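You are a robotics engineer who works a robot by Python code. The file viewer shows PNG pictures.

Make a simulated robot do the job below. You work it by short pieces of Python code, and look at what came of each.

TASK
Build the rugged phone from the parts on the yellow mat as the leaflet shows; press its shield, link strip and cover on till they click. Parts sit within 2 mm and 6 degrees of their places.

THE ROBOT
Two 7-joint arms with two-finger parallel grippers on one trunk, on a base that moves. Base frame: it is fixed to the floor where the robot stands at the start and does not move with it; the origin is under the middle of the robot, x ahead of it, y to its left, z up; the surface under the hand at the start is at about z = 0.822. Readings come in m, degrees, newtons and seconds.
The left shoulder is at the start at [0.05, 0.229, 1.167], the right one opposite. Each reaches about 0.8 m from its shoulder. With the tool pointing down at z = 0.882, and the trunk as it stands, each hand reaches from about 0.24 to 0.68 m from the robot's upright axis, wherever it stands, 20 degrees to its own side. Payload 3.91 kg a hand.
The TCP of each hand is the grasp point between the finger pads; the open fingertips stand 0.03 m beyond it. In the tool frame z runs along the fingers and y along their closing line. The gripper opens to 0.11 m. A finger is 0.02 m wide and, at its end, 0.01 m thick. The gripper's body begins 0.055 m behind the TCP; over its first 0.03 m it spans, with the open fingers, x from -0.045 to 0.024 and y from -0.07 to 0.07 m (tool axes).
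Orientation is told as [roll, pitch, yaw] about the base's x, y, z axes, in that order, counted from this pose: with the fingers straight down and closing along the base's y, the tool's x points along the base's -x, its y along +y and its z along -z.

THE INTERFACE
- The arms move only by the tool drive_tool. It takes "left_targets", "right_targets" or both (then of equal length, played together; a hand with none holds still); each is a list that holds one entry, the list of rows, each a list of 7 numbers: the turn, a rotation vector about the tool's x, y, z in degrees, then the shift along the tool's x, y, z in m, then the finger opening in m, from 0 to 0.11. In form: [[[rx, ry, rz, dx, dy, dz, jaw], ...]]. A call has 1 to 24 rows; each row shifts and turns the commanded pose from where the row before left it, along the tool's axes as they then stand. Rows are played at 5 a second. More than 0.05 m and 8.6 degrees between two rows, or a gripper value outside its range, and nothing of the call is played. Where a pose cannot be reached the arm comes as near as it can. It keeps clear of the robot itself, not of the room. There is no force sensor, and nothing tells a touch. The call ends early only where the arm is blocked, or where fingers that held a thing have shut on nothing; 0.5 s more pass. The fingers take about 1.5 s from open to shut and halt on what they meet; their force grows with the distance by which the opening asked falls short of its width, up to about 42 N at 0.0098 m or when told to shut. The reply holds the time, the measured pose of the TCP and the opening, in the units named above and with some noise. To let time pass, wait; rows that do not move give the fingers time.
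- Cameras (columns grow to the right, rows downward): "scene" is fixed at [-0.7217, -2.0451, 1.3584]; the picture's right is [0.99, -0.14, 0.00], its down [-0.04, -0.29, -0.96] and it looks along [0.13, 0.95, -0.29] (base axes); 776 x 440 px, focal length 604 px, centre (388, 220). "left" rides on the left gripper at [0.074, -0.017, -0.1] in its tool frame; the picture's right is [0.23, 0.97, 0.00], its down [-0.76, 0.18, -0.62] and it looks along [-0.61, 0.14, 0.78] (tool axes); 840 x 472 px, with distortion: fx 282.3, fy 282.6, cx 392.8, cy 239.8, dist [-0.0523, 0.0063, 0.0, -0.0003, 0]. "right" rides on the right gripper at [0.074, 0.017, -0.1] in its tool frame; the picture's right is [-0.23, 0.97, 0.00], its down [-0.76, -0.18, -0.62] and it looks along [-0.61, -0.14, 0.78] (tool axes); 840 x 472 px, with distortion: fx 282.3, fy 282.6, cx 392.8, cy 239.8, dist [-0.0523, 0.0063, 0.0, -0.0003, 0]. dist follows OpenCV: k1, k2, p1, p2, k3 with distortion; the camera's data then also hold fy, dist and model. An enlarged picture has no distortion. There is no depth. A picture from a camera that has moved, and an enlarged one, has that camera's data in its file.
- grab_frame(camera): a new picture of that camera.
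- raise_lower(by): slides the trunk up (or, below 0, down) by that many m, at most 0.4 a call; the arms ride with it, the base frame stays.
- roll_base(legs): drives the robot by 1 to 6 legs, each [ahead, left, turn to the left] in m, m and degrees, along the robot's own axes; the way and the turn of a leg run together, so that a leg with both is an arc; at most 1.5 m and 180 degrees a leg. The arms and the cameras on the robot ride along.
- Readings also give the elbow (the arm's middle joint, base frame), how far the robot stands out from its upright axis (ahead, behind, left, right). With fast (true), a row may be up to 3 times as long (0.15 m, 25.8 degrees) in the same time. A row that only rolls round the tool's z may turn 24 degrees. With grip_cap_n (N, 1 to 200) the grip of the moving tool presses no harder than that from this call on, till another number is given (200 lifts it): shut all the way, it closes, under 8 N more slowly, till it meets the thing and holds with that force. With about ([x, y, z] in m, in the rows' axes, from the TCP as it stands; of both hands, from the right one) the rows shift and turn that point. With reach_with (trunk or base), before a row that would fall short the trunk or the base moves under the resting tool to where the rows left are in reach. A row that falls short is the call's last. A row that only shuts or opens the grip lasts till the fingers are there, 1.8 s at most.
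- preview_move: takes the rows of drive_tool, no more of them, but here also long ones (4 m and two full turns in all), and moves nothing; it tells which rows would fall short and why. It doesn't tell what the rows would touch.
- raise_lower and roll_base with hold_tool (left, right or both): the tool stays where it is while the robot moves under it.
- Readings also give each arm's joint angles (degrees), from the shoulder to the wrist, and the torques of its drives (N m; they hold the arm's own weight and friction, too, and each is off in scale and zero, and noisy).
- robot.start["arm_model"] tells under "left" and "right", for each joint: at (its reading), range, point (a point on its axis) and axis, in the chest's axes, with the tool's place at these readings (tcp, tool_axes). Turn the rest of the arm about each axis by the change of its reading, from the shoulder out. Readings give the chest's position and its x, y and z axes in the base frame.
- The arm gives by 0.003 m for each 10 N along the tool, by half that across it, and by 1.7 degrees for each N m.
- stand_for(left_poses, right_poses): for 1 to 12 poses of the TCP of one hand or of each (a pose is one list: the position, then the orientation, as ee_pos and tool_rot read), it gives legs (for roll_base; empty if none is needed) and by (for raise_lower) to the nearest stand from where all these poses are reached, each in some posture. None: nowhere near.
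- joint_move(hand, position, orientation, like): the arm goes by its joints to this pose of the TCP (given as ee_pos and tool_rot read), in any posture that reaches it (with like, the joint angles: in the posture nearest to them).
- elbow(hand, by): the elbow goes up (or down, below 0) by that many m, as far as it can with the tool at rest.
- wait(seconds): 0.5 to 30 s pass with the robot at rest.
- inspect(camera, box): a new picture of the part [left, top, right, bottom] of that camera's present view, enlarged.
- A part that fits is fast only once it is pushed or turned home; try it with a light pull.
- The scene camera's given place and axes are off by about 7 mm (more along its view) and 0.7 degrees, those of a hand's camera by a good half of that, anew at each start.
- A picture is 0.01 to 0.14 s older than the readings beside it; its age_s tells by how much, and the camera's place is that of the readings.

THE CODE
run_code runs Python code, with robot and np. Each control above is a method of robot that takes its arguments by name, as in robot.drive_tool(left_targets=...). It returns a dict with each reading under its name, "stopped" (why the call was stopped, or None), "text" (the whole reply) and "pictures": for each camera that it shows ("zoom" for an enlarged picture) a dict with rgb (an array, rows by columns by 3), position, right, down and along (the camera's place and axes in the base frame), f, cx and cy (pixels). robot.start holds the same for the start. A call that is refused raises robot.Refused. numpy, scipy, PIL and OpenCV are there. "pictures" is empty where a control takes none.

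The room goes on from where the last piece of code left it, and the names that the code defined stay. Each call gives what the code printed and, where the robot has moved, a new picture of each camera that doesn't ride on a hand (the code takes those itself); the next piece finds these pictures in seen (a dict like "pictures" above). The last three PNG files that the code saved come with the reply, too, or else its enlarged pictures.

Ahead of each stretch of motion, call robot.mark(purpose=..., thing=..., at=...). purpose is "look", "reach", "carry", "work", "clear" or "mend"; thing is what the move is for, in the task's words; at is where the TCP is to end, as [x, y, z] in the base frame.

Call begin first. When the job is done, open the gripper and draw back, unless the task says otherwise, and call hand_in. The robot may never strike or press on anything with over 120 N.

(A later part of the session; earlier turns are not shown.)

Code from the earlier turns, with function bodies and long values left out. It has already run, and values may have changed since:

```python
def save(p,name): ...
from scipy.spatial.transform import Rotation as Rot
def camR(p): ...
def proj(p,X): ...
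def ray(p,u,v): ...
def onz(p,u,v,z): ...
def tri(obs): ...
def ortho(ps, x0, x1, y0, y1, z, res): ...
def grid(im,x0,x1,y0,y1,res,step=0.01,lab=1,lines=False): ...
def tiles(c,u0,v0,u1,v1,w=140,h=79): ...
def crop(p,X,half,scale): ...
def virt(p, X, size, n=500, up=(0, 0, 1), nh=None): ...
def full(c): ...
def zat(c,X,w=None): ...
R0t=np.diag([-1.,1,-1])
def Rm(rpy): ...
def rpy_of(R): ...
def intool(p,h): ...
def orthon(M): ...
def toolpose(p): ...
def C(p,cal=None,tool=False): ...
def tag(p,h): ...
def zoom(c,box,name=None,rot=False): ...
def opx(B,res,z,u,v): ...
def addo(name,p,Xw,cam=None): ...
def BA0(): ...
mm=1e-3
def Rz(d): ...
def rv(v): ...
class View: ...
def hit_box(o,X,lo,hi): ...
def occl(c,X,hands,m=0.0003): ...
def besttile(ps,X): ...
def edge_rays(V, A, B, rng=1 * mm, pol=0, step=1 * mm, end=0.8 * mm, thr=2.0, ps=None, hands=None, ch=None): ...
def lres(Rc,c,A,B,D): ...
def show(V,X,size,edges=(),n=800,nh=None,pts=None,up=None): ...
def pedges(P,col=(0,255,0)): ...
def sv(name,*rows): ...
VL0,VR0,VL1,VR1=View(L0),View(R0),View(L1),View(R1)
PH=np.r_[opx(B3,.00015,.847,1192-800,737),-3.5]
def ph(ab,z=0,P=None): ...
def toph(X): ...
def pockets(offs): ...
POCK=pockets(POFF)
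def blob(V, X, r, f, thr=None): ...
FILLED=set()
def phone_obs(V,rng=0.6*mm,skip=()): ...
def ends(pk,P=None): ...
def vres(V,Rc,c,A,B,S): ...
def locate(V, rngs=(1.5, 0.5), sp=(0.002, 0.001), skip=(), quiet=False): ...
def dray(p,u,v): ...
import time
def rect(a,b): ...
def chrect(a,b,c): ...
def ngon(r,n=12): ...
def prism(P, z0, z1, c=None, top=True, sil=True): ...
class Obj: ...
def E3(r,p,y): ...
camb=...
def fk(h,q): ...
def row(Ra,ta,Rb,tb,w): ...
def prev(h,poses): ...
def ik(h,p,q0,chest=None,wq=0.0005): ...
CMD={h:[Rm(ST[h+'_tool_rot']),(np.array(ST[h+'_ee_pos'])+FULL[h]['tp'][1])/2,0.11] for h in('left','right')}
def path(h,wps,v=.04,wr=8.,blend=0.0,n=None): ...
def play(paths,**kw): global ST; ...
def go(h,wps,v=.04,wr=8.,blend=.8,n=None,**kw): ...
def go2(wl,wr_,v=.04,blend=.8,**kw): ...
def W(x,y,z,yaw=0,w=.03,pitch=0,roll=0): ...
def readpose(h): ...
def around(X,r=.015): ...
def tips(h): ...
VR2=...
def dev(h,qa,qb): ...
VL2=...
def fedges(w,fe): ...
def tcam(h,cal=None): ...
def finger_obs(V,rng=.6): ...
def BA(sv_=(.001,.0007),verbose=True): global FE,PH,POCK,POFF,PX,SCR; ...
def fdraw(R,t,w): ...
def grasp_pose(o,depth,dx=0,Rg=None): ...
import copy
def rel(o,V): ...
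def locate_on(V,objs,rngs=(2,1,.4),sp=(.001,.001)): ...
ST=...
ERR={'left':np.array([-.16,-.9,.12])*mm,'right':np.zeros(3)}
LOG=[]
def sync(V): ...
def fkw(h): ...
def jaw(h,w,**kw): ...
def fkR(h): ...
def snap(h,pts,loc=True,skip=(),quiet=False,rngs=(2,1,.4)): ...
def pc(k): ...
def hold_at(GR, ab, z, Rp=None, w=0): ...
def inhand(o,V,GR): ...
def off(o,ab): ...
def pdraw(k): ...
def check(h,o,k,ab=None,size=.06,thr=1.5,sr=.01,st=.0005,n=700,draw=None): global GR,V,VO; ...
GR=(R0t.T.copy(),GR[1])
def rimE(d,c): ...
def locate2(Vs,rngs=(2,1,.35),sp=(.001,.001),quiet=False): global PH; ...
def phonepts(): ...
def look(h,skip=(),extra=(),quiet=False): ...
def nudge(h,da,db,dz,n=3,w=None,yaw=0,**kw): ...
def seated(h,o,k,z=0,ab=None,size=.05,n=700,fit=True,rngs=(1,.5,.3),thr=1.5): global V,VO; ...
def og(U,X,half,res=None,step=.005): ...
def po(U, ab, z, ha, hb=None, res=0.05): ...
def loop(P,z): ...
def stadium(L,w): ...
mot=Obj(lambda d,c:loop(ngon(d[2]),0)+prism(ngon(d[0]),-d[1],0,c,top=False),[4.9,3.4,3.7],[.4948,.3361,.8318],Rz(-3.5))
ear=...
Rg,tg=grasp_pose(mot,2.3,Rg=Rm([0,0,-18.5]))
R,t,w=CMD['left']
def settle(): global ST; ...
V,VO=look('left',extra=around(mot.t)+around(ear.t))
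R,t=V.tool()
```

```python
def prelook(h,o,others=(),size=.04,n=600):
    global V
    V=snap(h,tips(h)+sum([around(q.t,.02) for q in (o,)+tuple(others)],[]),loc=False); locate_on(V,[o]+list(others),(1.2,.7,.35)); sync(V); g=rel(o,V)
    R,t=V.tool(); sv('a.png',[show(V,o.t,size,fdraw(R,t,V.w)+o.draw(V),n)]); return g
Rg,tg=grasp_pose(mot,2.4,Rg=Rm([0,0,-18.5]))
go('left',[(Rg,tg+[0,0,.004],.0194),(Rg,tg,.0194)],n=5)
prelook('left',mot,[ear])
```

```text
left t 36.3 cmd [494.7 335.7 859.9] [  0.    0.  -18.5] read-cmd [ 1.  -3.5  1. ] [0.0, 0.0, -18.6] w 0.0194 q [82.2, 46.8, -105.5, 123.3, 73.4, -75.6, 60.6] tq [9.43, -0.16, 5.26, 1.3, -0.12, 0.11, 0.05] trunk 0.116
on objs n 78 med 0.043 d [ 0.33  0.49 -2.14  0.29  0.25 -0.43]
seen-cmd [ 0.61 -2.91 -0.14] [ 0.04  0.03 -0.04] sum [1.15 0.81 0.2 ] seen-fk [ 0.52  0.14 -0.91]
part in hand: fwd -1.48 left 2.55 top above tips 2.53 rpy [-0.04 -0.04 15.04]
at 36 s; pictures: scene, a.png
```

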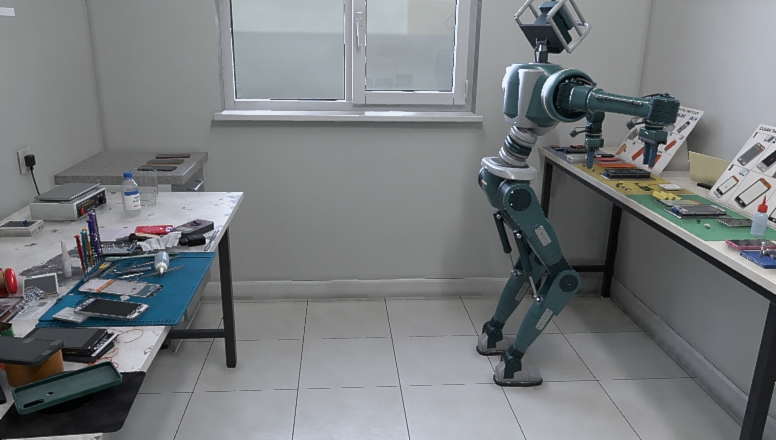

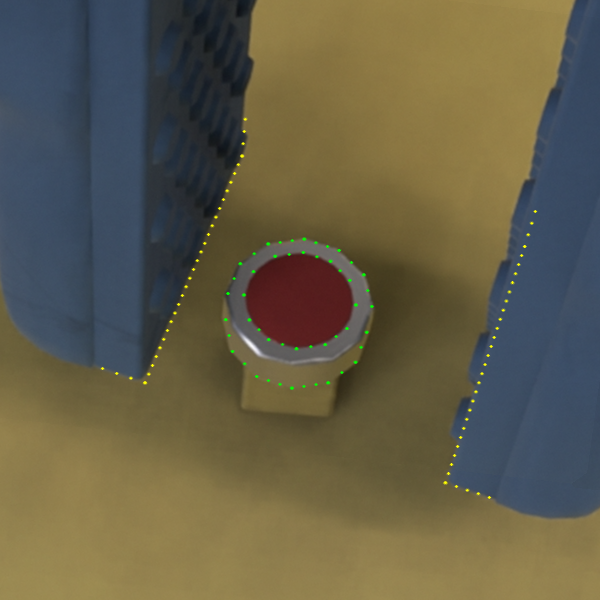

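```python
CMD['left'][1]=CMD['left'][1]+np.array([.85,.9,.4])*mm-ERR['left']
def sync(V,k=.15):
    R,t=V.tool(); h=V.h; e=t-CMD[h][1]; er=Rot.from_matrix(R@CMD[h][0].T).as_rotvec()
    print('seen-aim',np.round(e*1000,2),np.round(np.degrees(er),2),'seen-fk',np.round((t-fkw(h))*1000,2))
    CMD[h][0]=rv(er*k)@CMD[h][0]; CMD[h][1]=CMD[h][1]+k*np.clip(e,-.001 if k<.5 else -1,.001 if k<.5 else 1)
    LOG.append((h,R,t,e,ST[h+'_joint angles'],ST[h+'_joint torques']))
go('left',[(Rg,tg,.0194)],n=4)
prelook('left',mot,[ear],n=400)
```

```text
left t 37.3 cmd [494.7 335.7 859.9] [  0.    0.  -18.5] read-cmd [0.6 0.2 0.7] [0.0, -0.1, -18.6] w 0.0194 q [82.2, 47.4, -105.5, 123.6, 73.3, -75.5, 60.3] tq [10.54, 0.74, 4.99, 1.28, 0.09, -0.05, 0.0] trunk 0.116
on objs n 81 med 0.038 d [ 0.21  0.5  -0.99  0.14  0.09 -0.6 ]
seen-aim [-0.07 -0.43  0.14] [ 0.07 -0.12 -0.  ] seen-fk [ 0.4   0.2  -0.95]
part in hand: fwd -0.11 left 0.38 top above tips 2.26 rpy [-0.08  0.12 15.01]
at 37 s; pictures: scene, a.png
```

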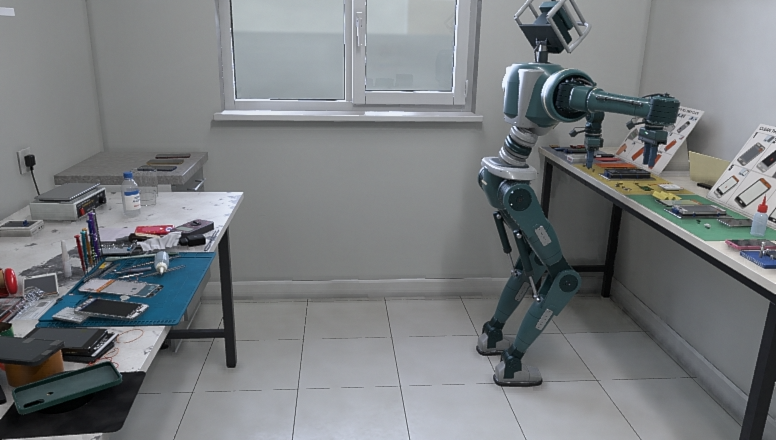

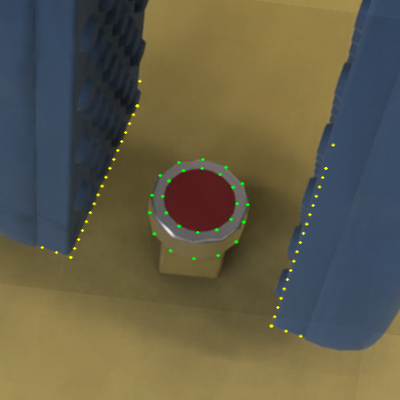

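```python
def grip(h,o,cap=5,size=.04,thr=1.5,sr=(.02,.02,.02),n=500):
    global V,GR
    R,t=V.tool(); g=[R.T@o.R,R.T@(o.t-t)]; t0=V.tool()
    jaw(h,0,grip_cap_n=cap)
    V=snap(h,tips(h)+around(o.t,size/2),loc=False); V.R,V.t=t0; V.d=np.zeros(6)
    g[1][1]=getattr(o,'gy',0); inhand(o,V,g); o.fit([V],(1,.5,.3),sr=sr,st=(.001,.001,.0001),thr=thr); GR=rel(o,V)
    R,t=V.tool(); sv('b.png',[show(V,o.t,size,fdraw(R,t,V.w)+o.draw(V),n)])
grip('left',mot,4)
assert .008<ST['left_width']<.0105
GR=(R0t@Rz(15),GR[1]); top=(.03-GR[1][2])/mm
T=hold_at(GR,pc('motor'),top+7.5)
robot.mark(purpose='carry',thing='vibration motor',at=[float(x) for x in T[1]-[0,0,.004]])
R,t,_=CMD['left']
go('left',[(R,t+[0,0,.012],0,.015),(R,t+[0,-.01,.042],0),(T[0],T[1]+[0,0,.018],0),(T[0],T[1]+[0,0,.006],0,.012),T+(.003,)])
check('left',mot,'motor',size=.04)
```

```text
left t 38.6 cmd [494.7 335.7 859.9] [  0.   -0.  -18.5] read-cmd [0.7 0.3 0.7] [0.0, -0.1, -18.6] w 0.0085 q [82.2, 47.4, -105.5, 123.5, 73.3, -75.5, 60.2] tq [9.88, 0.39, 5.0, 1.33, 0.03, -0.02, 0.08] trunk 0.116
t [494.52 335.39 832.3 ] rpy [ 0.19 -0.07 -3.49] dims [4.81 3.49 3.75] n 23 med 0.013 sd [1.05 0.86 1.15] [0.07 0.06 0.1 ]
part in hand: fwd -0.14 left 0.00 top above tips 2.27 rpy [ 0.11  0.04 15.01]
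left t 40.8 cmd [513.6 207.1 884.4] [  0.    0.  -18.5] read-cmd [-0.3  0.9  0.7] [0.0, -0.1, -18.6] w 0.0091 q [83.3, 22.6, -100.1, 110.7, 79.4, -80.4, 70.8] tq [11.38, -0.45, 5.75, 1.18, -0.07, -0.02, 0.08] trunk 0.116
frame shift [-0.32 -0.26  0.    0.03] med 0.016 ('left', 56, 2, [0.0, 0.6, -1.2, 0.1, 0.0, -0.2]) ('right', 283, 2, [1.1, 0.3, 1.2, 0.0, -0.0, -0.0])
t [513.25 206.41 857.22] rpy [ 0.09 -0.02 -3.49] dims [4.81 3.49 3.75] n 26 med 0.011 sd [0.55 0.52 0.57] [0.24 0.06 0.39]
seen-aim [-0.25 -0.73  0.5 ] [ 0.04 -0.06  0.  ] seen-fk [ 0.04  0.36 -1.13]
part in hand: fwd -0.18 left 0.01 top above tips 2.34 rpy [ 0.05  0.04 15.  ]
part vs place: da -0.24 db -0.71  z 10.33 rpy [ 0.09 -0.02 -0.  ]
tips over deck 8.00
at 41 s; pictures: scene, b.png, a.png
```

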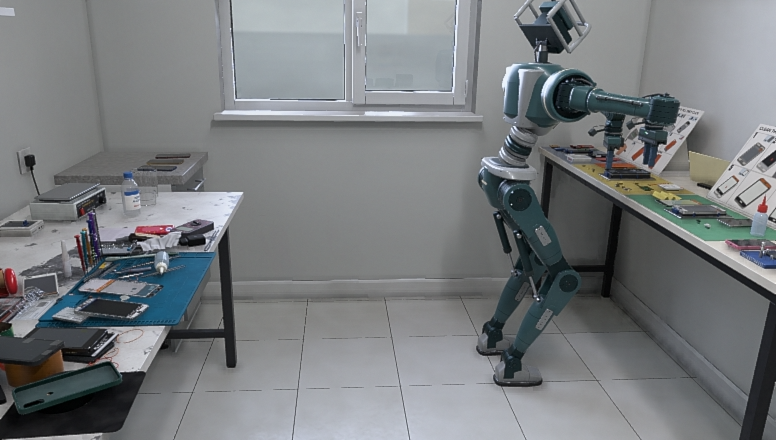

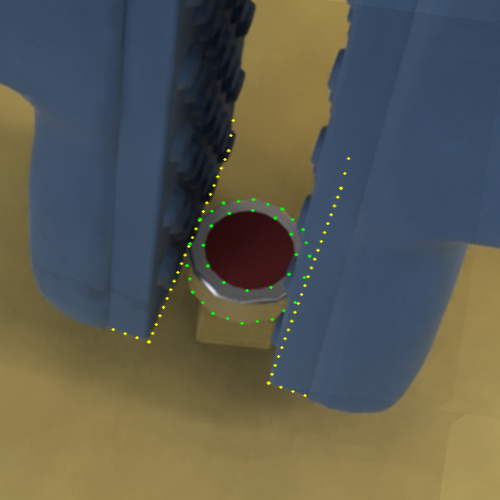

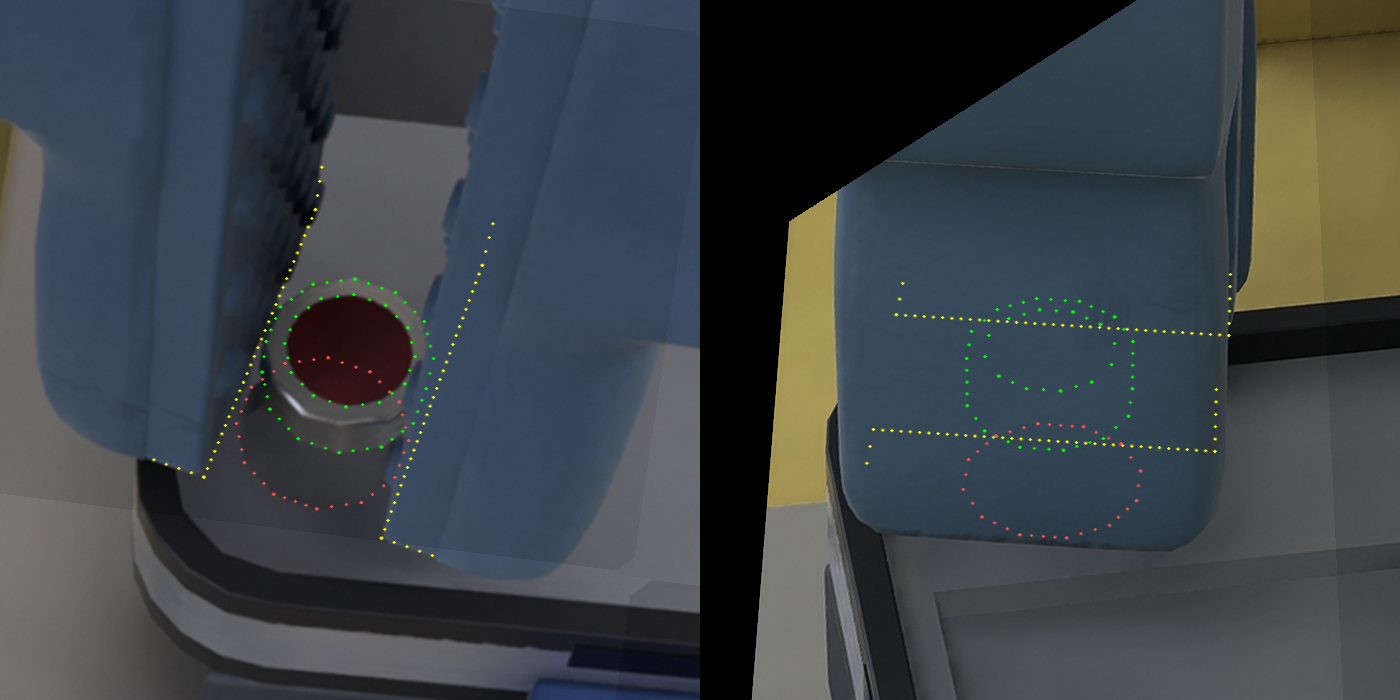

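```python
def lower(h,ab,tipz,n=5,Rp=None,da=0,db=0,R=None):
    # keep the aimed orientation; put the held part's origin over ab with the fingertips tipz over the deck
    R=CMD[h][0] if R is None else R; t=ph(np.array(ab)+[da,db])-R@GR[1]; t[2]=PH[2]+tipz*mm-R[2,2]*.03
    go(h,[(R,t,0)],n=n,blend=0)
lower('left',pc('motor'),2.9,db=.15)
check('left',mot,'motor',size=.04,n=600,st=.0002)
```

```text
left t 42.1 cmd [513.7 207.2 879.8] [  0.   -0.  -18.5] read-cmd [-1.2  1.5  0.6] [-0.1, -0.1, -18.6] w 0.0091 q [82.8, 22.9, -100.4, 110.8, 78.9, -80.1, 70.7] tq [11.74, 0.1, 5.56, 1.35, 0.0, -0.02, 0.03] trunk 0.116
frame shift [-0.33 -0.26  0.    0.02] med 0.017 ('left', 52, 2, [0.5, 0.8, -1.9, 0.4, 0.4, 0.2]) ('right', 282, 2, [1.1, 0.4, 1.2, 0.0, -0.0, 0.0])
t [512.6  208.49 853.06] rpy [-0.03  0.07 -3.52] dims [4.81 3.49 3.75] n 26 med 0.011 sd [0.55 0.52 0.57] [0.11 0.05 0.17]
seen-aim [-0.94  1.28  0.94] [-0.09 -0.03 -0.03] seen-fk [ 0.5   0.62 -0.97]
part in hand: fwd -0.19 left -0.01 top above tips 2.34 rpy [ 0.04  0.11 15.  ]
part vs place: da -1.02 db 1.32  z 6.18 rpy [-0.03  0.07 -0.03]
tips over deck 3.84
at 42 s; pictures: scene, a.png
```

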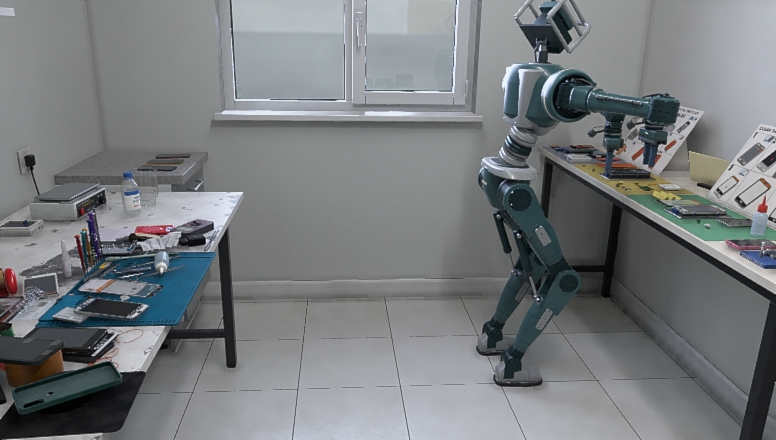

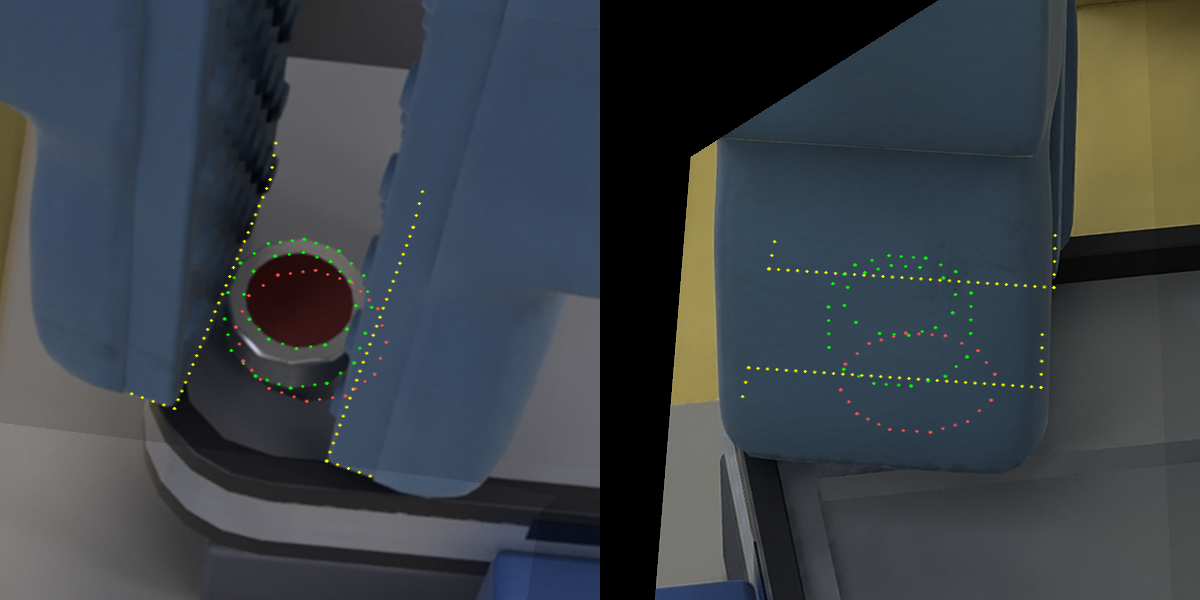

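```python
def where(h,ab,skip=()):
    global V,VO
    V,VO=look(h,skip,quiet=True); R,t=V.tool(); p=toph(t+R@GR[1]); return np.r_[p[:2]-ab,toph(t+R[:,2]*.03)[2]]
e=np.array([-1.02,1.32,3.84]); t0=time.time()
for i in range(5):
    d=-e[:2]; d=d*min(1,.45/np.linalg.norm(d))
    nudge('left',d[0],d[1],-.05,n=1); e=where('left',pc('motor')); print(np.round(d,2),'->',np.round(e,2),time.time()-t0)
    if np.linalg.norm(e[:2])<.25: break
sv('a.png',[show(V,mot.t,.04,pdraw('motor'),400)])
```

```text
left t 42.5 cmd [513.8 207.  879.9] [ -0.   -0.  -18.5] read-cmd [-1.6  1.1  1.6] [0.0, -0.1, -18.6] w 0.0091 q [82.8, 22.9, -100.4, 110.6, 78.9, -80.1, 70.5] tq [11.52, -0.76, 5.65, 0.94, 0.02, -0.02, 0.01] trunk 0.116
[ 0.28 -0.36] -> [0.   1.3  3.76] 23.31319236755371
left t 42.9 cmd [513.8 206.5 879.8] [ -0.   -0.  -18.5] read-cmd [-0.5  0.6  0.9] [0.0, -0.1, -18.6] w 0.0091 q [82.8, 22.7, -100.4, 110.5, 78.9, -80.1, 70.6] tq [11.54, -0.79, 5.52, 0.74, 0.02, -0.04, 0.09] trunk 0.116
[-0.   -0.45] -> [-0.06  0.13  3.88] 45.01080083847046
at 43 s; pictures: scene, a.png
```

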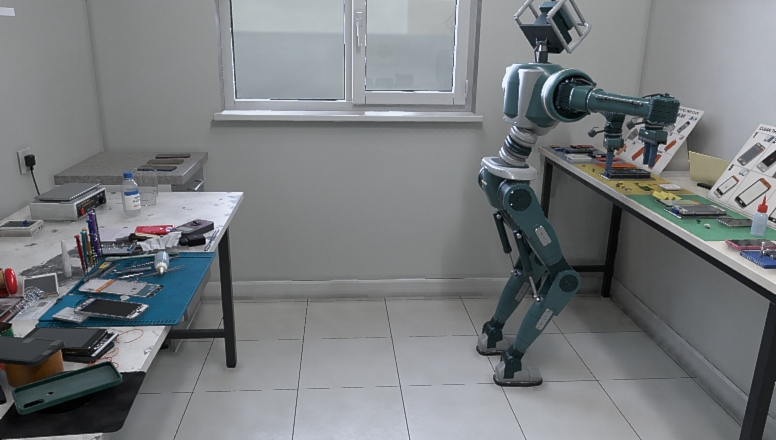

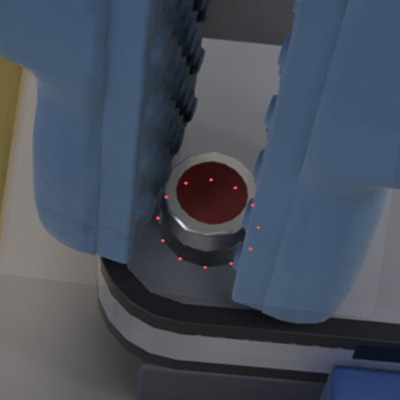

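```python
jaw('left',.015)
motT=Obj(lambda d,c:loop(ngon(d[0]),0),[3.75],mot.t)
seated('left',motT,'motor',size=.035)
```

```text
left t 43.5 cmd [513.8 206.5 879.8] [ -0.   -0.  -18.5] read-cmd [-0.5  0.6  0.8] [0.0, -0.1, -18.6] w 0.0151 q [82.8, 22.7, -100.4, 110.5, 78.9, -80.1, 70.6] tq [11.89, -0.29, 5.78, 1.03, 0.04, -0.03, 0.03] trunk 0.116
frame shift [-0.33 -0.27  0.    0.02] med 0.017 ('left', 54, 2, [-0.0, 0.7, -0.9, 0.1, 0.0, 0.0]) ('right', 281, 2, [1.1, 0.4, 1.1, 0.0, -0.0, 0.0])
seen-aim [-0.14  0.61  0.89] [ 0.07 -0.03 -0.02] seen-fk [ 0.35  0.12 -0.78]
t [513.73 206.85 846.6 ] rpy [ 0.06  0.19 -3.49] dims [3.75] n 19 med 0.021 sd [1.42 1.21 1.72] [0.43 0.08 0.75]
part vs place: da 0.21 db -0.25  z -0.29 rpy [ 0.06  0.19 -0.  ]
at 44 s; pictures: scene, a.png
```

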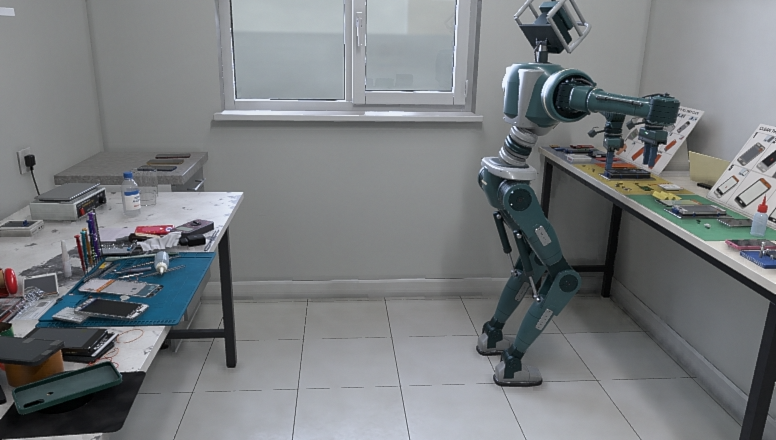

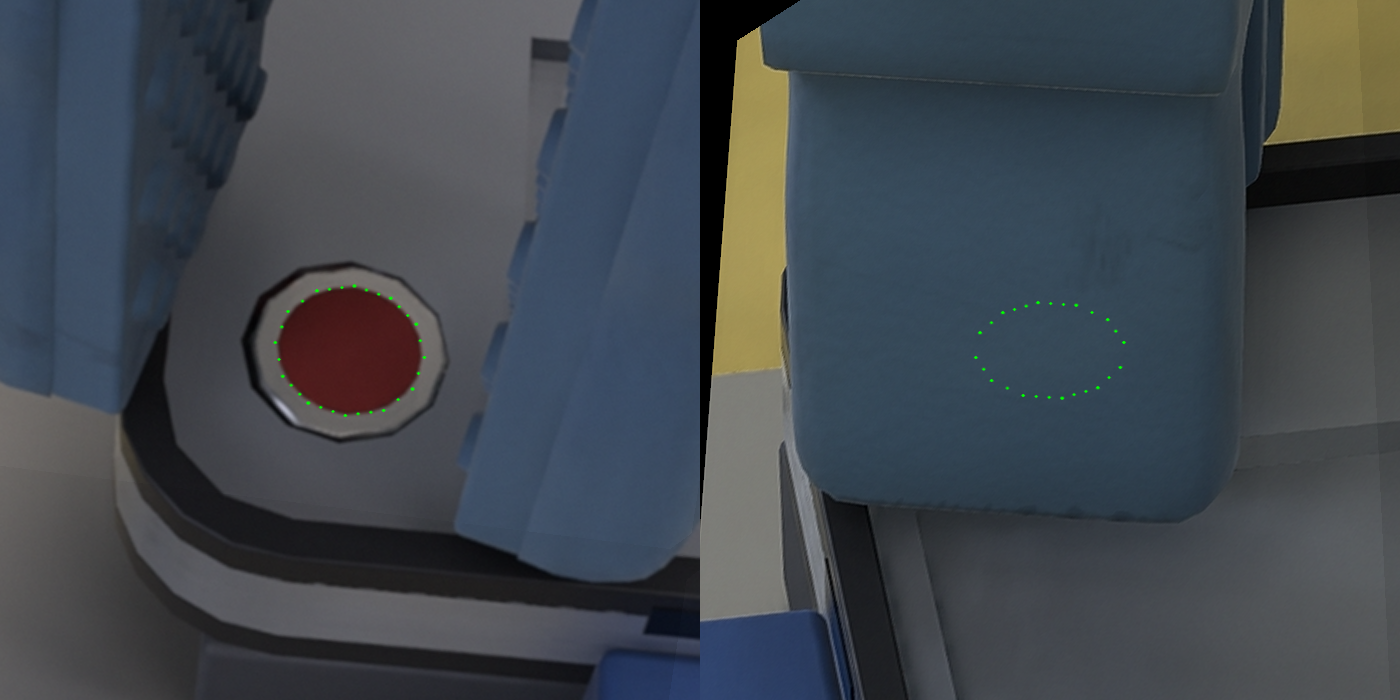

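```python
Rg,tg=grasp_pose(ear,2.6,dx=-2,Rg=Rm([0,0,-3.6]))
robot.mark(purpose='reach',thing='earpiece',at=[float(x) for x in tg])
R,t,w=CMD['left']
go('left',[(R,t+[0,0,.014],w,.02),(Rg,np.r_[tg[:2],t[2]+.014],.024),(Rg,tg+[0,0,.008],.024,.015),(Rg,tg,.024,.004)])
prelook('left',ear,[camb])
```

```text
left t 45.5 cmd [489.7 286.  861.8] [ 0.   0.  -3.6] read-cmd [-0.1  0.8  1.2] [-0.1, -0.2, -3.7] w 0.0249 q [80.9, 38.4, -103.6, 121.7, 73.5, -77.5, 82.1] tq [9.98, -0.31, 5.1, 1.28, 0.02, 0.03, 0.02] trunk 0.116
on objs n 57 med 0.053 d [ 0.07  0.5  -0.84  0.19  0.16  0.53]
seen-aim [0.59 1.27 0.8 ] [-0.11 -0.03 -0.01] seen-fk [0.51 0.18 0.04]
part in hand: fwd 1.47 left -1.25 top above tips 1.80 rpy [ 0.11  0.04 -0.18]
at 46 s; pictures: scene, a.png
```

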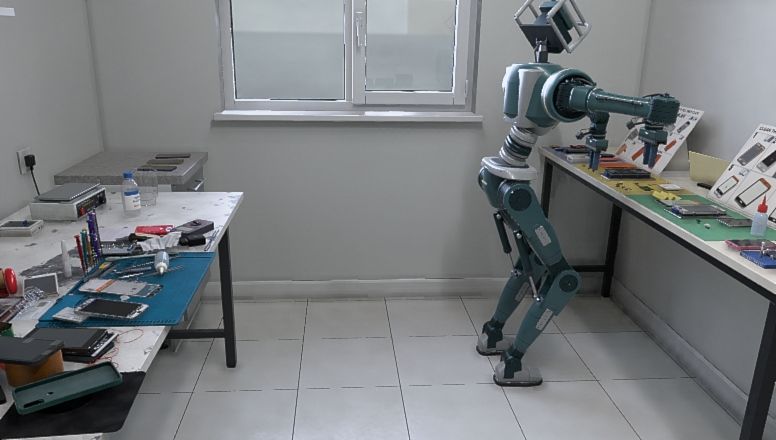

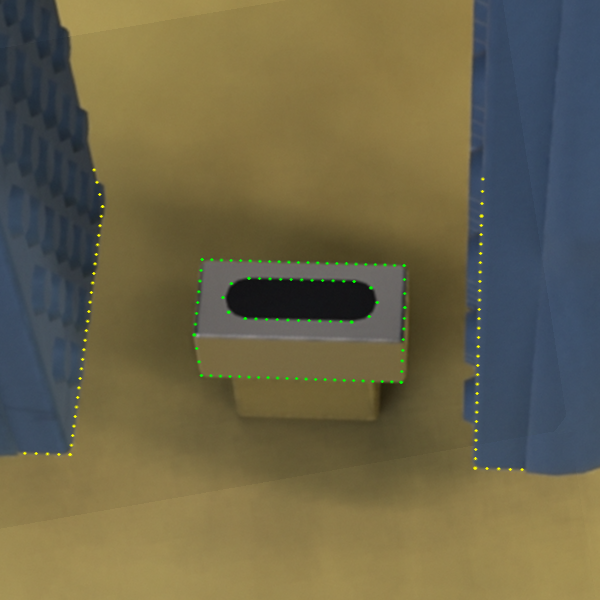

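```python
nudge('left',0,-.4,-.7,n=1)
g=prelook('left',ear,[camb],n=400); top=(.03-g[1][2])/mm
assert 2.0<top<3.6
grip('left',ear,4)
assert .012<ST['left_width']<.0145
GR=(R0t.copy(),GR[1]); top=(.03-GR[1][2])/mm
T=hold_at(GR,pc('ear'),5.6+1.6)
robot.mark(purpose='carry',thing='earpiece',at=[float(x) for x in T[1]])
R,t,_=CMD['left']
go('left',[(R,t+[0,0,.012],0,.015),(R,t+[.005,-.005,.042],0),(T[0],T[1]+[0,0,.022],0),(T[0],T[1]+[0,0,.007],0,.012),T+(.003,)])
check('left',ear,'ear',size=.04,st=.0003)
```

```text
left t 46.0 cmd [489.7 285.8 861.2] [-0.  -0.  -3.6] read-cmd [-1.1  0.   1. ] [-0.2, -0.2, -3.8] w 0.0249 q [80.7, 38.3, -103.6, 121.8, 73.2, -77.5, 82.3] tq [10.42, -0.09, 5.1, 1.29, -0.04, 0.08, 0.08] trunk 0.116
on objs n 64 med 0.043 d [ 0.12  0.49 -0.89 -0.02  0.06  0.26]
seen-aim [-0.66  0.67  0.11] [-0.24  0.02 -0.02] seen-fk [ 0.17  0.05 -0.4 ]
part in hand: fwd 2.62 left -0.27 top above tips 3.07 rpy [ 0.25  0.   -0.16]
left t 47.2 cmd [489.6 285.9 861.2] [-0.1 -0.  -3.6] read-cmd [-1.  -0.1  0.9] [-0.2, -0.2, -3.8] w 0.0133 q [80.7, 38.3, -103.6, 121.8, 73.2, -77.5, 82.3] tq [10.69, 0.28, 5.2, 1.74, 0.0, -0.03, 0.03] trunk 0.116
t [492.12 286.22 834.39] rpy [-0.12  1.22 -3.53] dims [ 5.91 13.65  5.47 10.23  3.16] n 54 med 0.019 sd [0.96 0.59 0.66] [0.07 0.06 0.1 ]
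part in hand: fwd 3.04 left 0.07 top above tips 3.08 rpy [0.13 1.22 0.1 ]
left t 50.1 cmd [649.  162.8 881. ] [ 0.   0.  -3.5] read-cmd [-0.8  0.5 -0.4] [-0.2, -0.2, -3.8] w 0.0134 q [82.0, 7.7, -96.4, 72.0, 84.7, -80.3, 61.3] tq [14.39, 0.0, 5.51, 0.47, -0.04, 0.11, 0.03] trunk 0.116
frame shift [-0.34 -0.26  0.    0.03] med 0.02 ('left', 183, 0, [0.3, -0.3, -1.1, -0.1, 0.0, -0.8]) ('right', 233, 2, [1.2, 0.4, 1.1, 0.0, -0.0, 0.0])
t [651.09 161.96 853.82] rpy [-0.02  0.49 -3.68] dims [ 5.91 13.65  5.47 10.23  3.16] n 56 med 0.023 sd [0.49 0.44 0.38] [0.12 0.06 0.19]
seen-aim [-0.79 -0.64 -0.54] [-0.12 -0.08 -0.24] seen-fk [0.   0.24 0.01]
part in hand: fwd 2.87 left 0.07 top above tips 3.36 rpy [0.1  0.58 0.06]
part vs place: da -0.87 db -0.78  z 6.94 rpy [-0.02  0.49 -0.19]
tips over deck 3.57
at 50 s; pictures: scene, b.png, a.png
```

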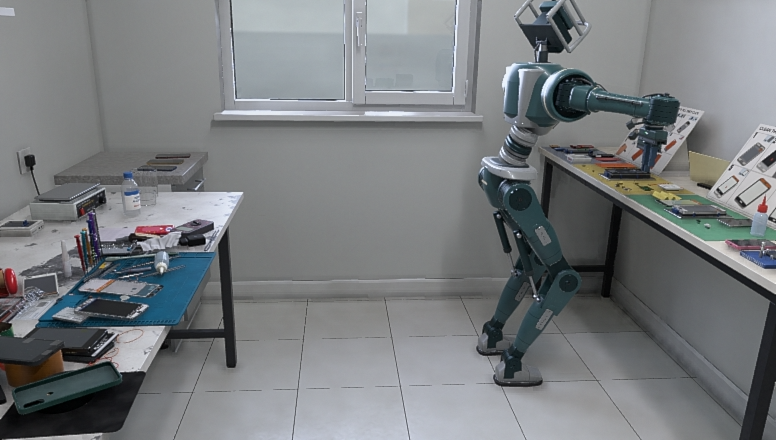

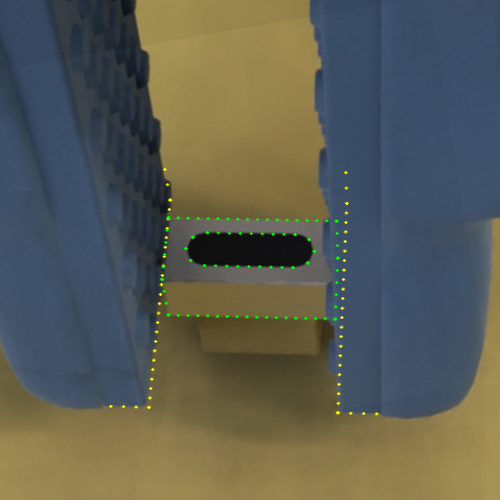

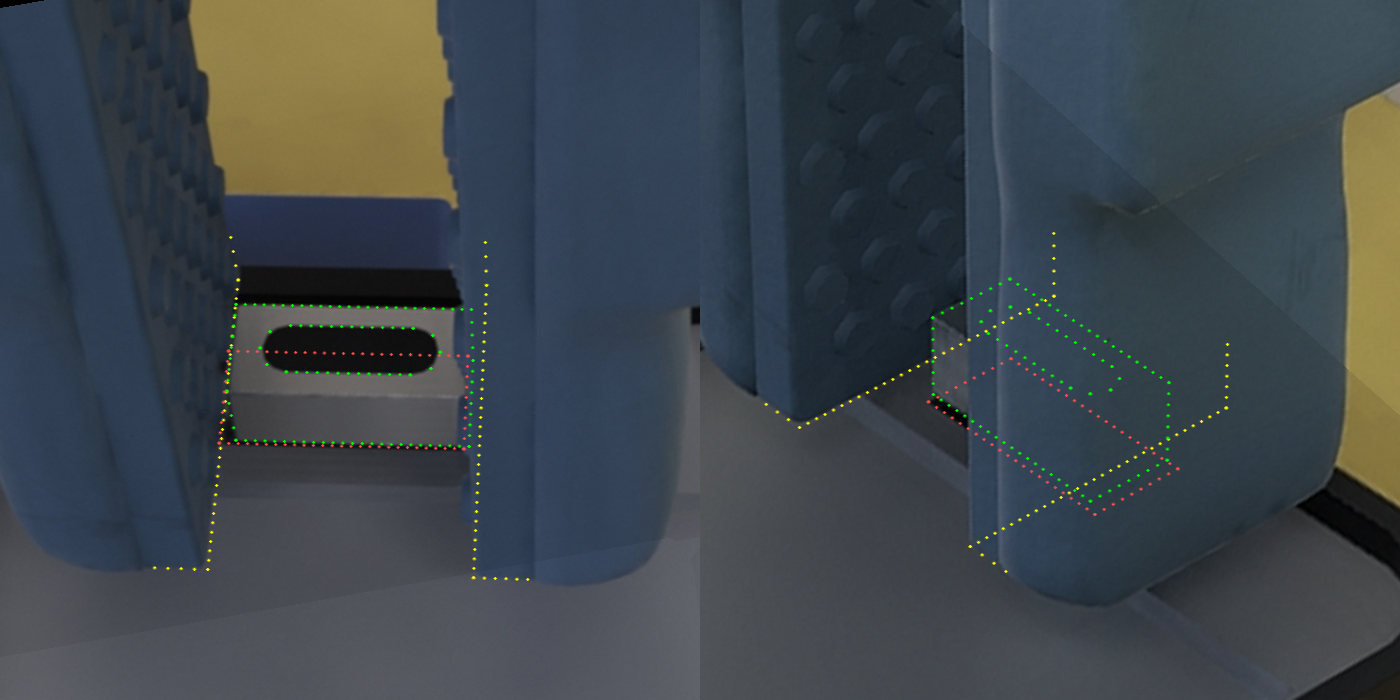

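```python
def where(h,ab,skip=()):
    global V
    R,t=readpose(h); near=[x for x in phonepts() if np.linalg.norm((x-t)[:2])<.11]
    V=snap(h,tips(h)+near,loc=False); V.filled=set(FILLED)|set(skip); P=PH.copy()
    locate2([V,VO],(1.5,.7,.35),quiet=True); R,t=V.tool(); p=toph(t+R@GR[1]); return np.r_[p[:2]-ab,toph(t+R[:,2]*.03)[2]]
def creep(h,ab,skip=(),tol=.22,steps=4,mx=.4,gain=.6,zt=None):
    R,t=V.tool(); e=np.r_[toph(t+R@GR[1])[:2]-ab,toph(t+R[:,2]*.03)[2]]
    for i in range(steps):
        if abs(e[:2]).max()<tol: break
        d=np.clip(-e[:2]*gain,-mx,mx); d[abs(e[:2])<tol*.8]=0
        nudge(h,d[0],d[1],0 if zt is None else float(np.clip(zt-e[2],-.3,.3)),n=1); e=where(h,ab,skip); print('step',np.round(d,2),'->',np.round(e,2))
    return e
e=creep('left',pc('ear'),['ear'])
inhand(ear,V,GR); sv('a.png',[show(V,ear.t,.04,pdraw('ear')+ear.draw(V),500)])
```

```text
left t 50.4 cmd [649.3 163.1 880.9] [-0.  -0.  -3.5] read-cmd [-1.1  0.3 -0.3] [-0.2, -0.2, -3.8] w 0.0134 q [82.0, 7.7, -96.4, 72.0, 84.7, -80.3, 61.3] tq [14.69, -0.28, 5.46, 0.8, 0.04, -0.02, 0.05] trunk 0.116
step [0.4 0.4] -> [-0.82 -0.61  3.51]
left t 50.8 cmd [649.7 163.4 880.9] [-0.  -0.  -3.5] read-cmd [-0.8  0.4 -0.6] [-0.2, -0.1, -3.8] w 0.0134 q [82.0, 7.8, -96.3, 71.9, 84.8, -80.4, 61.0] tq [14.63, -0.35, 5.77, 0.31, 0.05, -0.08, 0.03] trunk 0.116
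step [0.4  0.37] -> [0.19 0.35 4.51]
left t 51.4 cmd [649.6 163.2 880.9] [-0.  -0.  -3.5] read-cmd [-0.3  0.  -1.2] [-0.2, -0.2, -3.8] w 0.0134 q [81.9, 7.8, -96.4, 71.8, 84.7, -80.3, 61.0] tq [14.4, -1.06, 5.55, 0.48, 0.02, 0.05, 0.05] trunk 0.116
step [-0.11 -0.21] -> [0.34 0.52 3.54]
left t 51.6 cmd [649.4 162.9 880.9] [-0.  -0.  -3.5] read-cmd [-0.2  0.2 -1.2] [-0.2, -0.2, -3.8] w 0.0134 q [81.9, 7.8, -96.4, 71.8, 84.7, -80.3, 61.0] tq [14.32, -1.1, 5.59, 0.56, 0.0, 0.03, 0.04] trunk 0.116
step [-0.21 -0.31] -> [0.26 0.44 3.47]
at 52 s; pictures: scene, a.png
```

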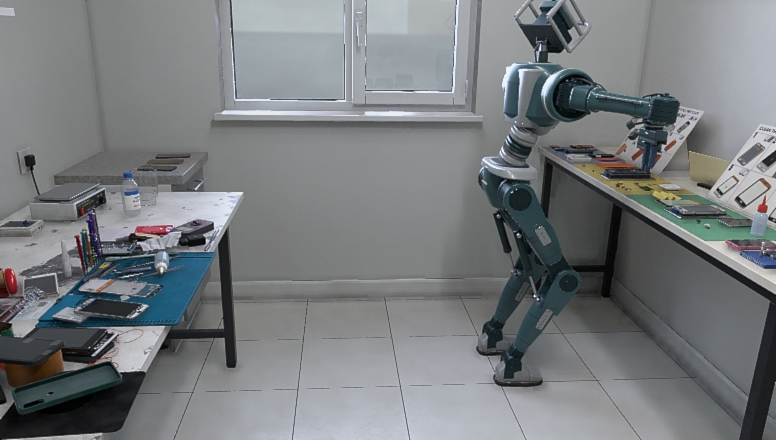

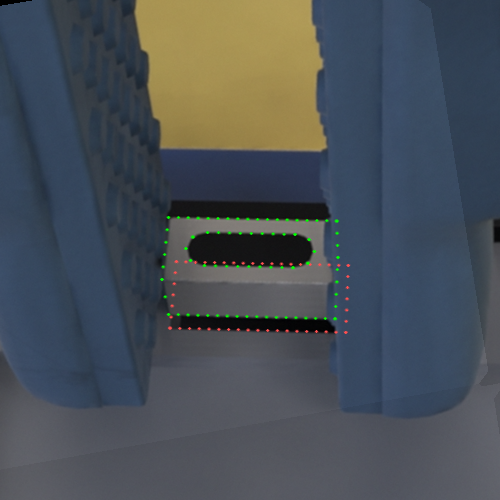

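```python
jaw('left',.019)
earT=Obj(lambda d,c:loop(stadium(d[0],d[1]),0),ear.dims[3:],ear.t)
seated('left',earT,'ear',size=.04,rngs=(1.3,.6,.3))
```

```text
left t 52.2 cmd [649.4 162.9 880.9] [-0.  -0.  -3.5] read-cmd [-0.3  0.1 -1.2] [-0.2, -0.2, -3.8] w 0.0188 q [81.9, 7.8, -96.4, 71.8, 84.7, -80.3, 61.0] tq [14.56, -0.75, 5.44, 0.7, -0.01, -0.02, 0.02] trunk 0.116
frame shift [-0.34 -0.26  0.    0.03] med 0.02 ('left', 187, 0, [0.1, -0.7, -1.2, 0.1, -0.2, 0.4]) ('right', 229, 2, [1.2, 0.3, 1.1, 0.0, -0.0, 0.0])
seen-aim [-0.02  0.31 -0.56] [-0.13 -0.03 -0.17] seen-fk [ 0.25 -0.16  0.84]
t [651.97 162.41 846.53] rpy [-0.2   0.2  -3.37] dims [10.23  3.16] n 28 med 0.016 sd [1.44 1.32 1.04] [0.44 0.07 0.74]
part vs place: da -0.02 db -0.28  z -0.36 rpy [-0.2   0.2   0.11]
at 52 s; pictures: scene, a.png
```

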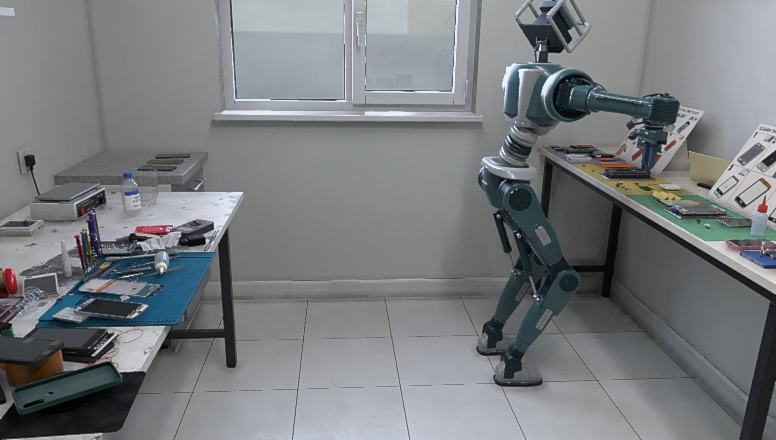

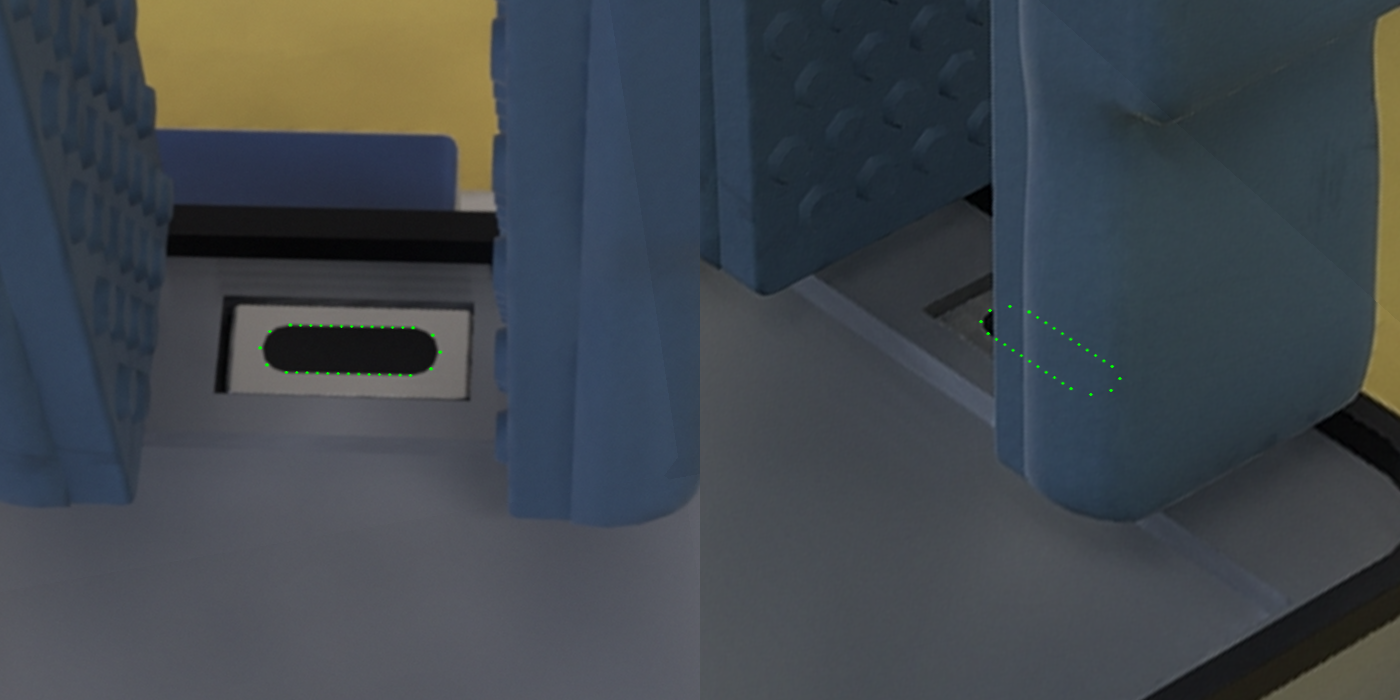

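```python
FILLED|={'ear'}
camb.fit([VL2,VR2,VL1,VR1],(1,.5,.3),sr=(1e-4,1e-4,.05),sd=.3)
Rg,tg=grasp_pose(camb,3.2)
robot.mark(purpose='reach',thing='blue-ringed camera',at=[float(x) for x in tg])
R,t,w=CMD['left']
go('left',[(R,t+[0,0,.014],w,.02),(Rg,np.r_[tg[:2],t[2]+.014],.021),(Rg,tg+[0,0,.008],.021,.015),(Rg,tg,.021,.004)])
g=prelook('left',camb)
```

```text
t [592.87 300.43 828.79] rpy [0.22 0.21 5.29] dims [10.72  6.86  3.57  2.5 ] n 264 med 0.036 sd [0.01 0.01 0.21] [0.01 0.01 0.04]
left t 54.7 cmd [593.  300.3 855.6] [0.2 0.2 5.3] read-cmd [ 0.2 -1.   0.3] [0.1, 0.3, 5.1] w 0.0215 q [81.0, 34.2, -100.6, 99.1, 80.2, -76.1, 71.8] tq [12.4, -0.07, 5.63, 0.8, -0.03, 0.04, 0.1] trunk 0.116
on objs n 64 med 0.023 d [-0.12  0.67 -0.87 -0.12 -0.08  0.49]
seen-aim [ 0.4  -0.79  0.62] [-0.1   0.09  0.02] seen-fk [-0.05 -0.23  1.19]
part in hand: fwd -0.27 left 0.87 top above tips 2.58 rpy [ 0.09 -0.1  -0.02]
at 55 s; pictures: scene, a.png
```

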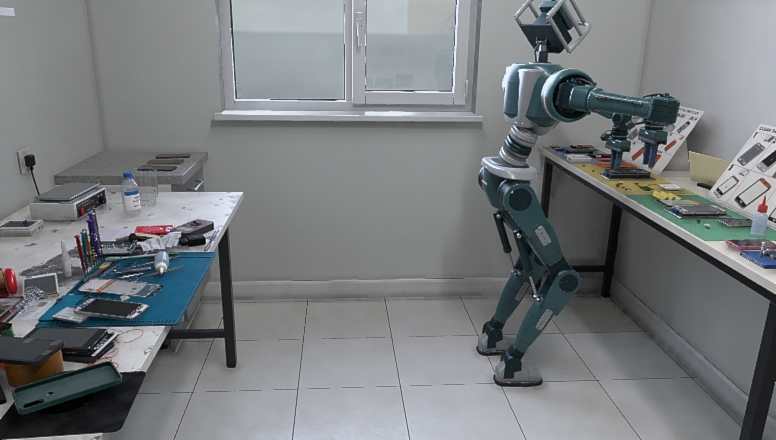

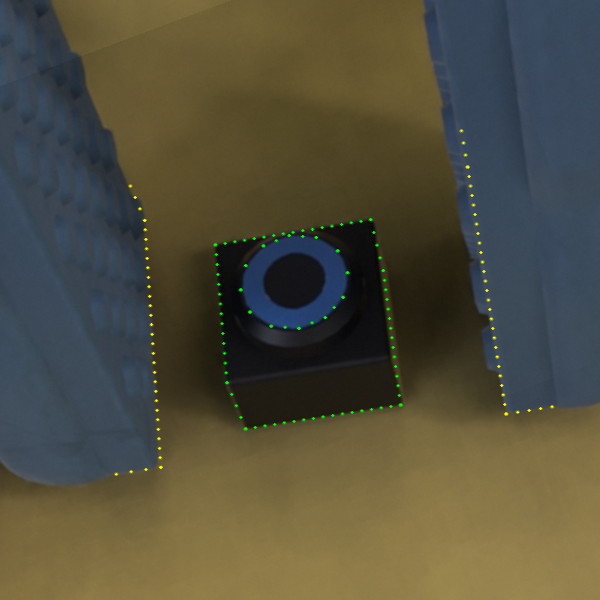

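```python
grip('left',camb,4)
assert .009<ST['left_width']<.0115
GR=(R0t.copy(),GR[1])
T=hold_at(GR,pc('blue'),6.85+1.6)
robot.mark(purpose='carry',thing='blue-ringed camera',at=[float(x) for x in T[1]])
R,t,_=CMD['left']
go('left',[(R,t+[0,0,.012],0,.015),(R,t+[.002,-.005,.046],0),(T[0],T[1]+[0,0,.02],0),(T[0],T[1]+[0,0,.007],0,.012),T+(.003,)])
check('left',camb,'blue',size=.04,st=.0004)
```

```text
left t 55.9 cmd [593.  300.2 855.7] [0.2 0.2 5.3] read-cmd [ 0.2 -0.9  0.1] [0.1, 0.3, 5.1] w 0.01 q [81.0, 34.2, -100.6, 99.1, 80.2, -76.1, 71.8] tq [12.7, 0.45, 5.75, 0.91, 0.02, 0.0, 0.05] trunk 0.116
t [593.13 299.67 828.81] rpy [0.24 1.   5.55] dims [10.72  6.86  3.57  2.5 ] n 39 med 0.023 sd [0.95 0.48 0.71] [0.06 0.06 0.1 ]
part in hand: fwd -0.08 left 0.09 top above tips 2.60 rpy [0.11 0.69 0.24]
left t 58.1 cmd [631.1 196.9 882.7] [ 0.   0.  -3.5] read-cmd [-0.4  0.4  1.5] [0.2, -0.2, -3.2] w 0.0104 q [82.9, 15.2, -97.5, 82.1, 84.2, -80.0, 64.5] tq [13.96, -0.8, 5.84, 0.44, 0.02, -0.05, 0.03] trunk 0.116
frame shift [-0.33 -0.25  0.    0.02] med 0.019 ('left', 144, 0, [-0.0, 0.6, -0.5, 0.2, 0.2, 0.4]) ('right', 202, 2, [1.0, 0.6, 1.2, -0.0, 0.0, 0.0])
t [630.96 198.07 856.71] rpy [ 0.63  0.55 -3.31] dims [10.72  6.86  3.57  2.5 ] n 43 med 0.043 sd [0.52 0.4  0.46] [0.13 0.06 0.22]
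seen-aim [0.35 0.98 0.65] [ 0.24 -0.14  0.34] seen-fk [0.49 0.12 1.29]
part in hand: fwd -0.56 left 0.04 top above tips 3.32 rpy [ 0.37  0.68 -0.17]
part vs place: da -0.14 db 1.06  z 9.82 rpy [0.63 0.55 0.18]
tips over deck 6.50
at 58 s; pictures: scene, b.png, a.png
```

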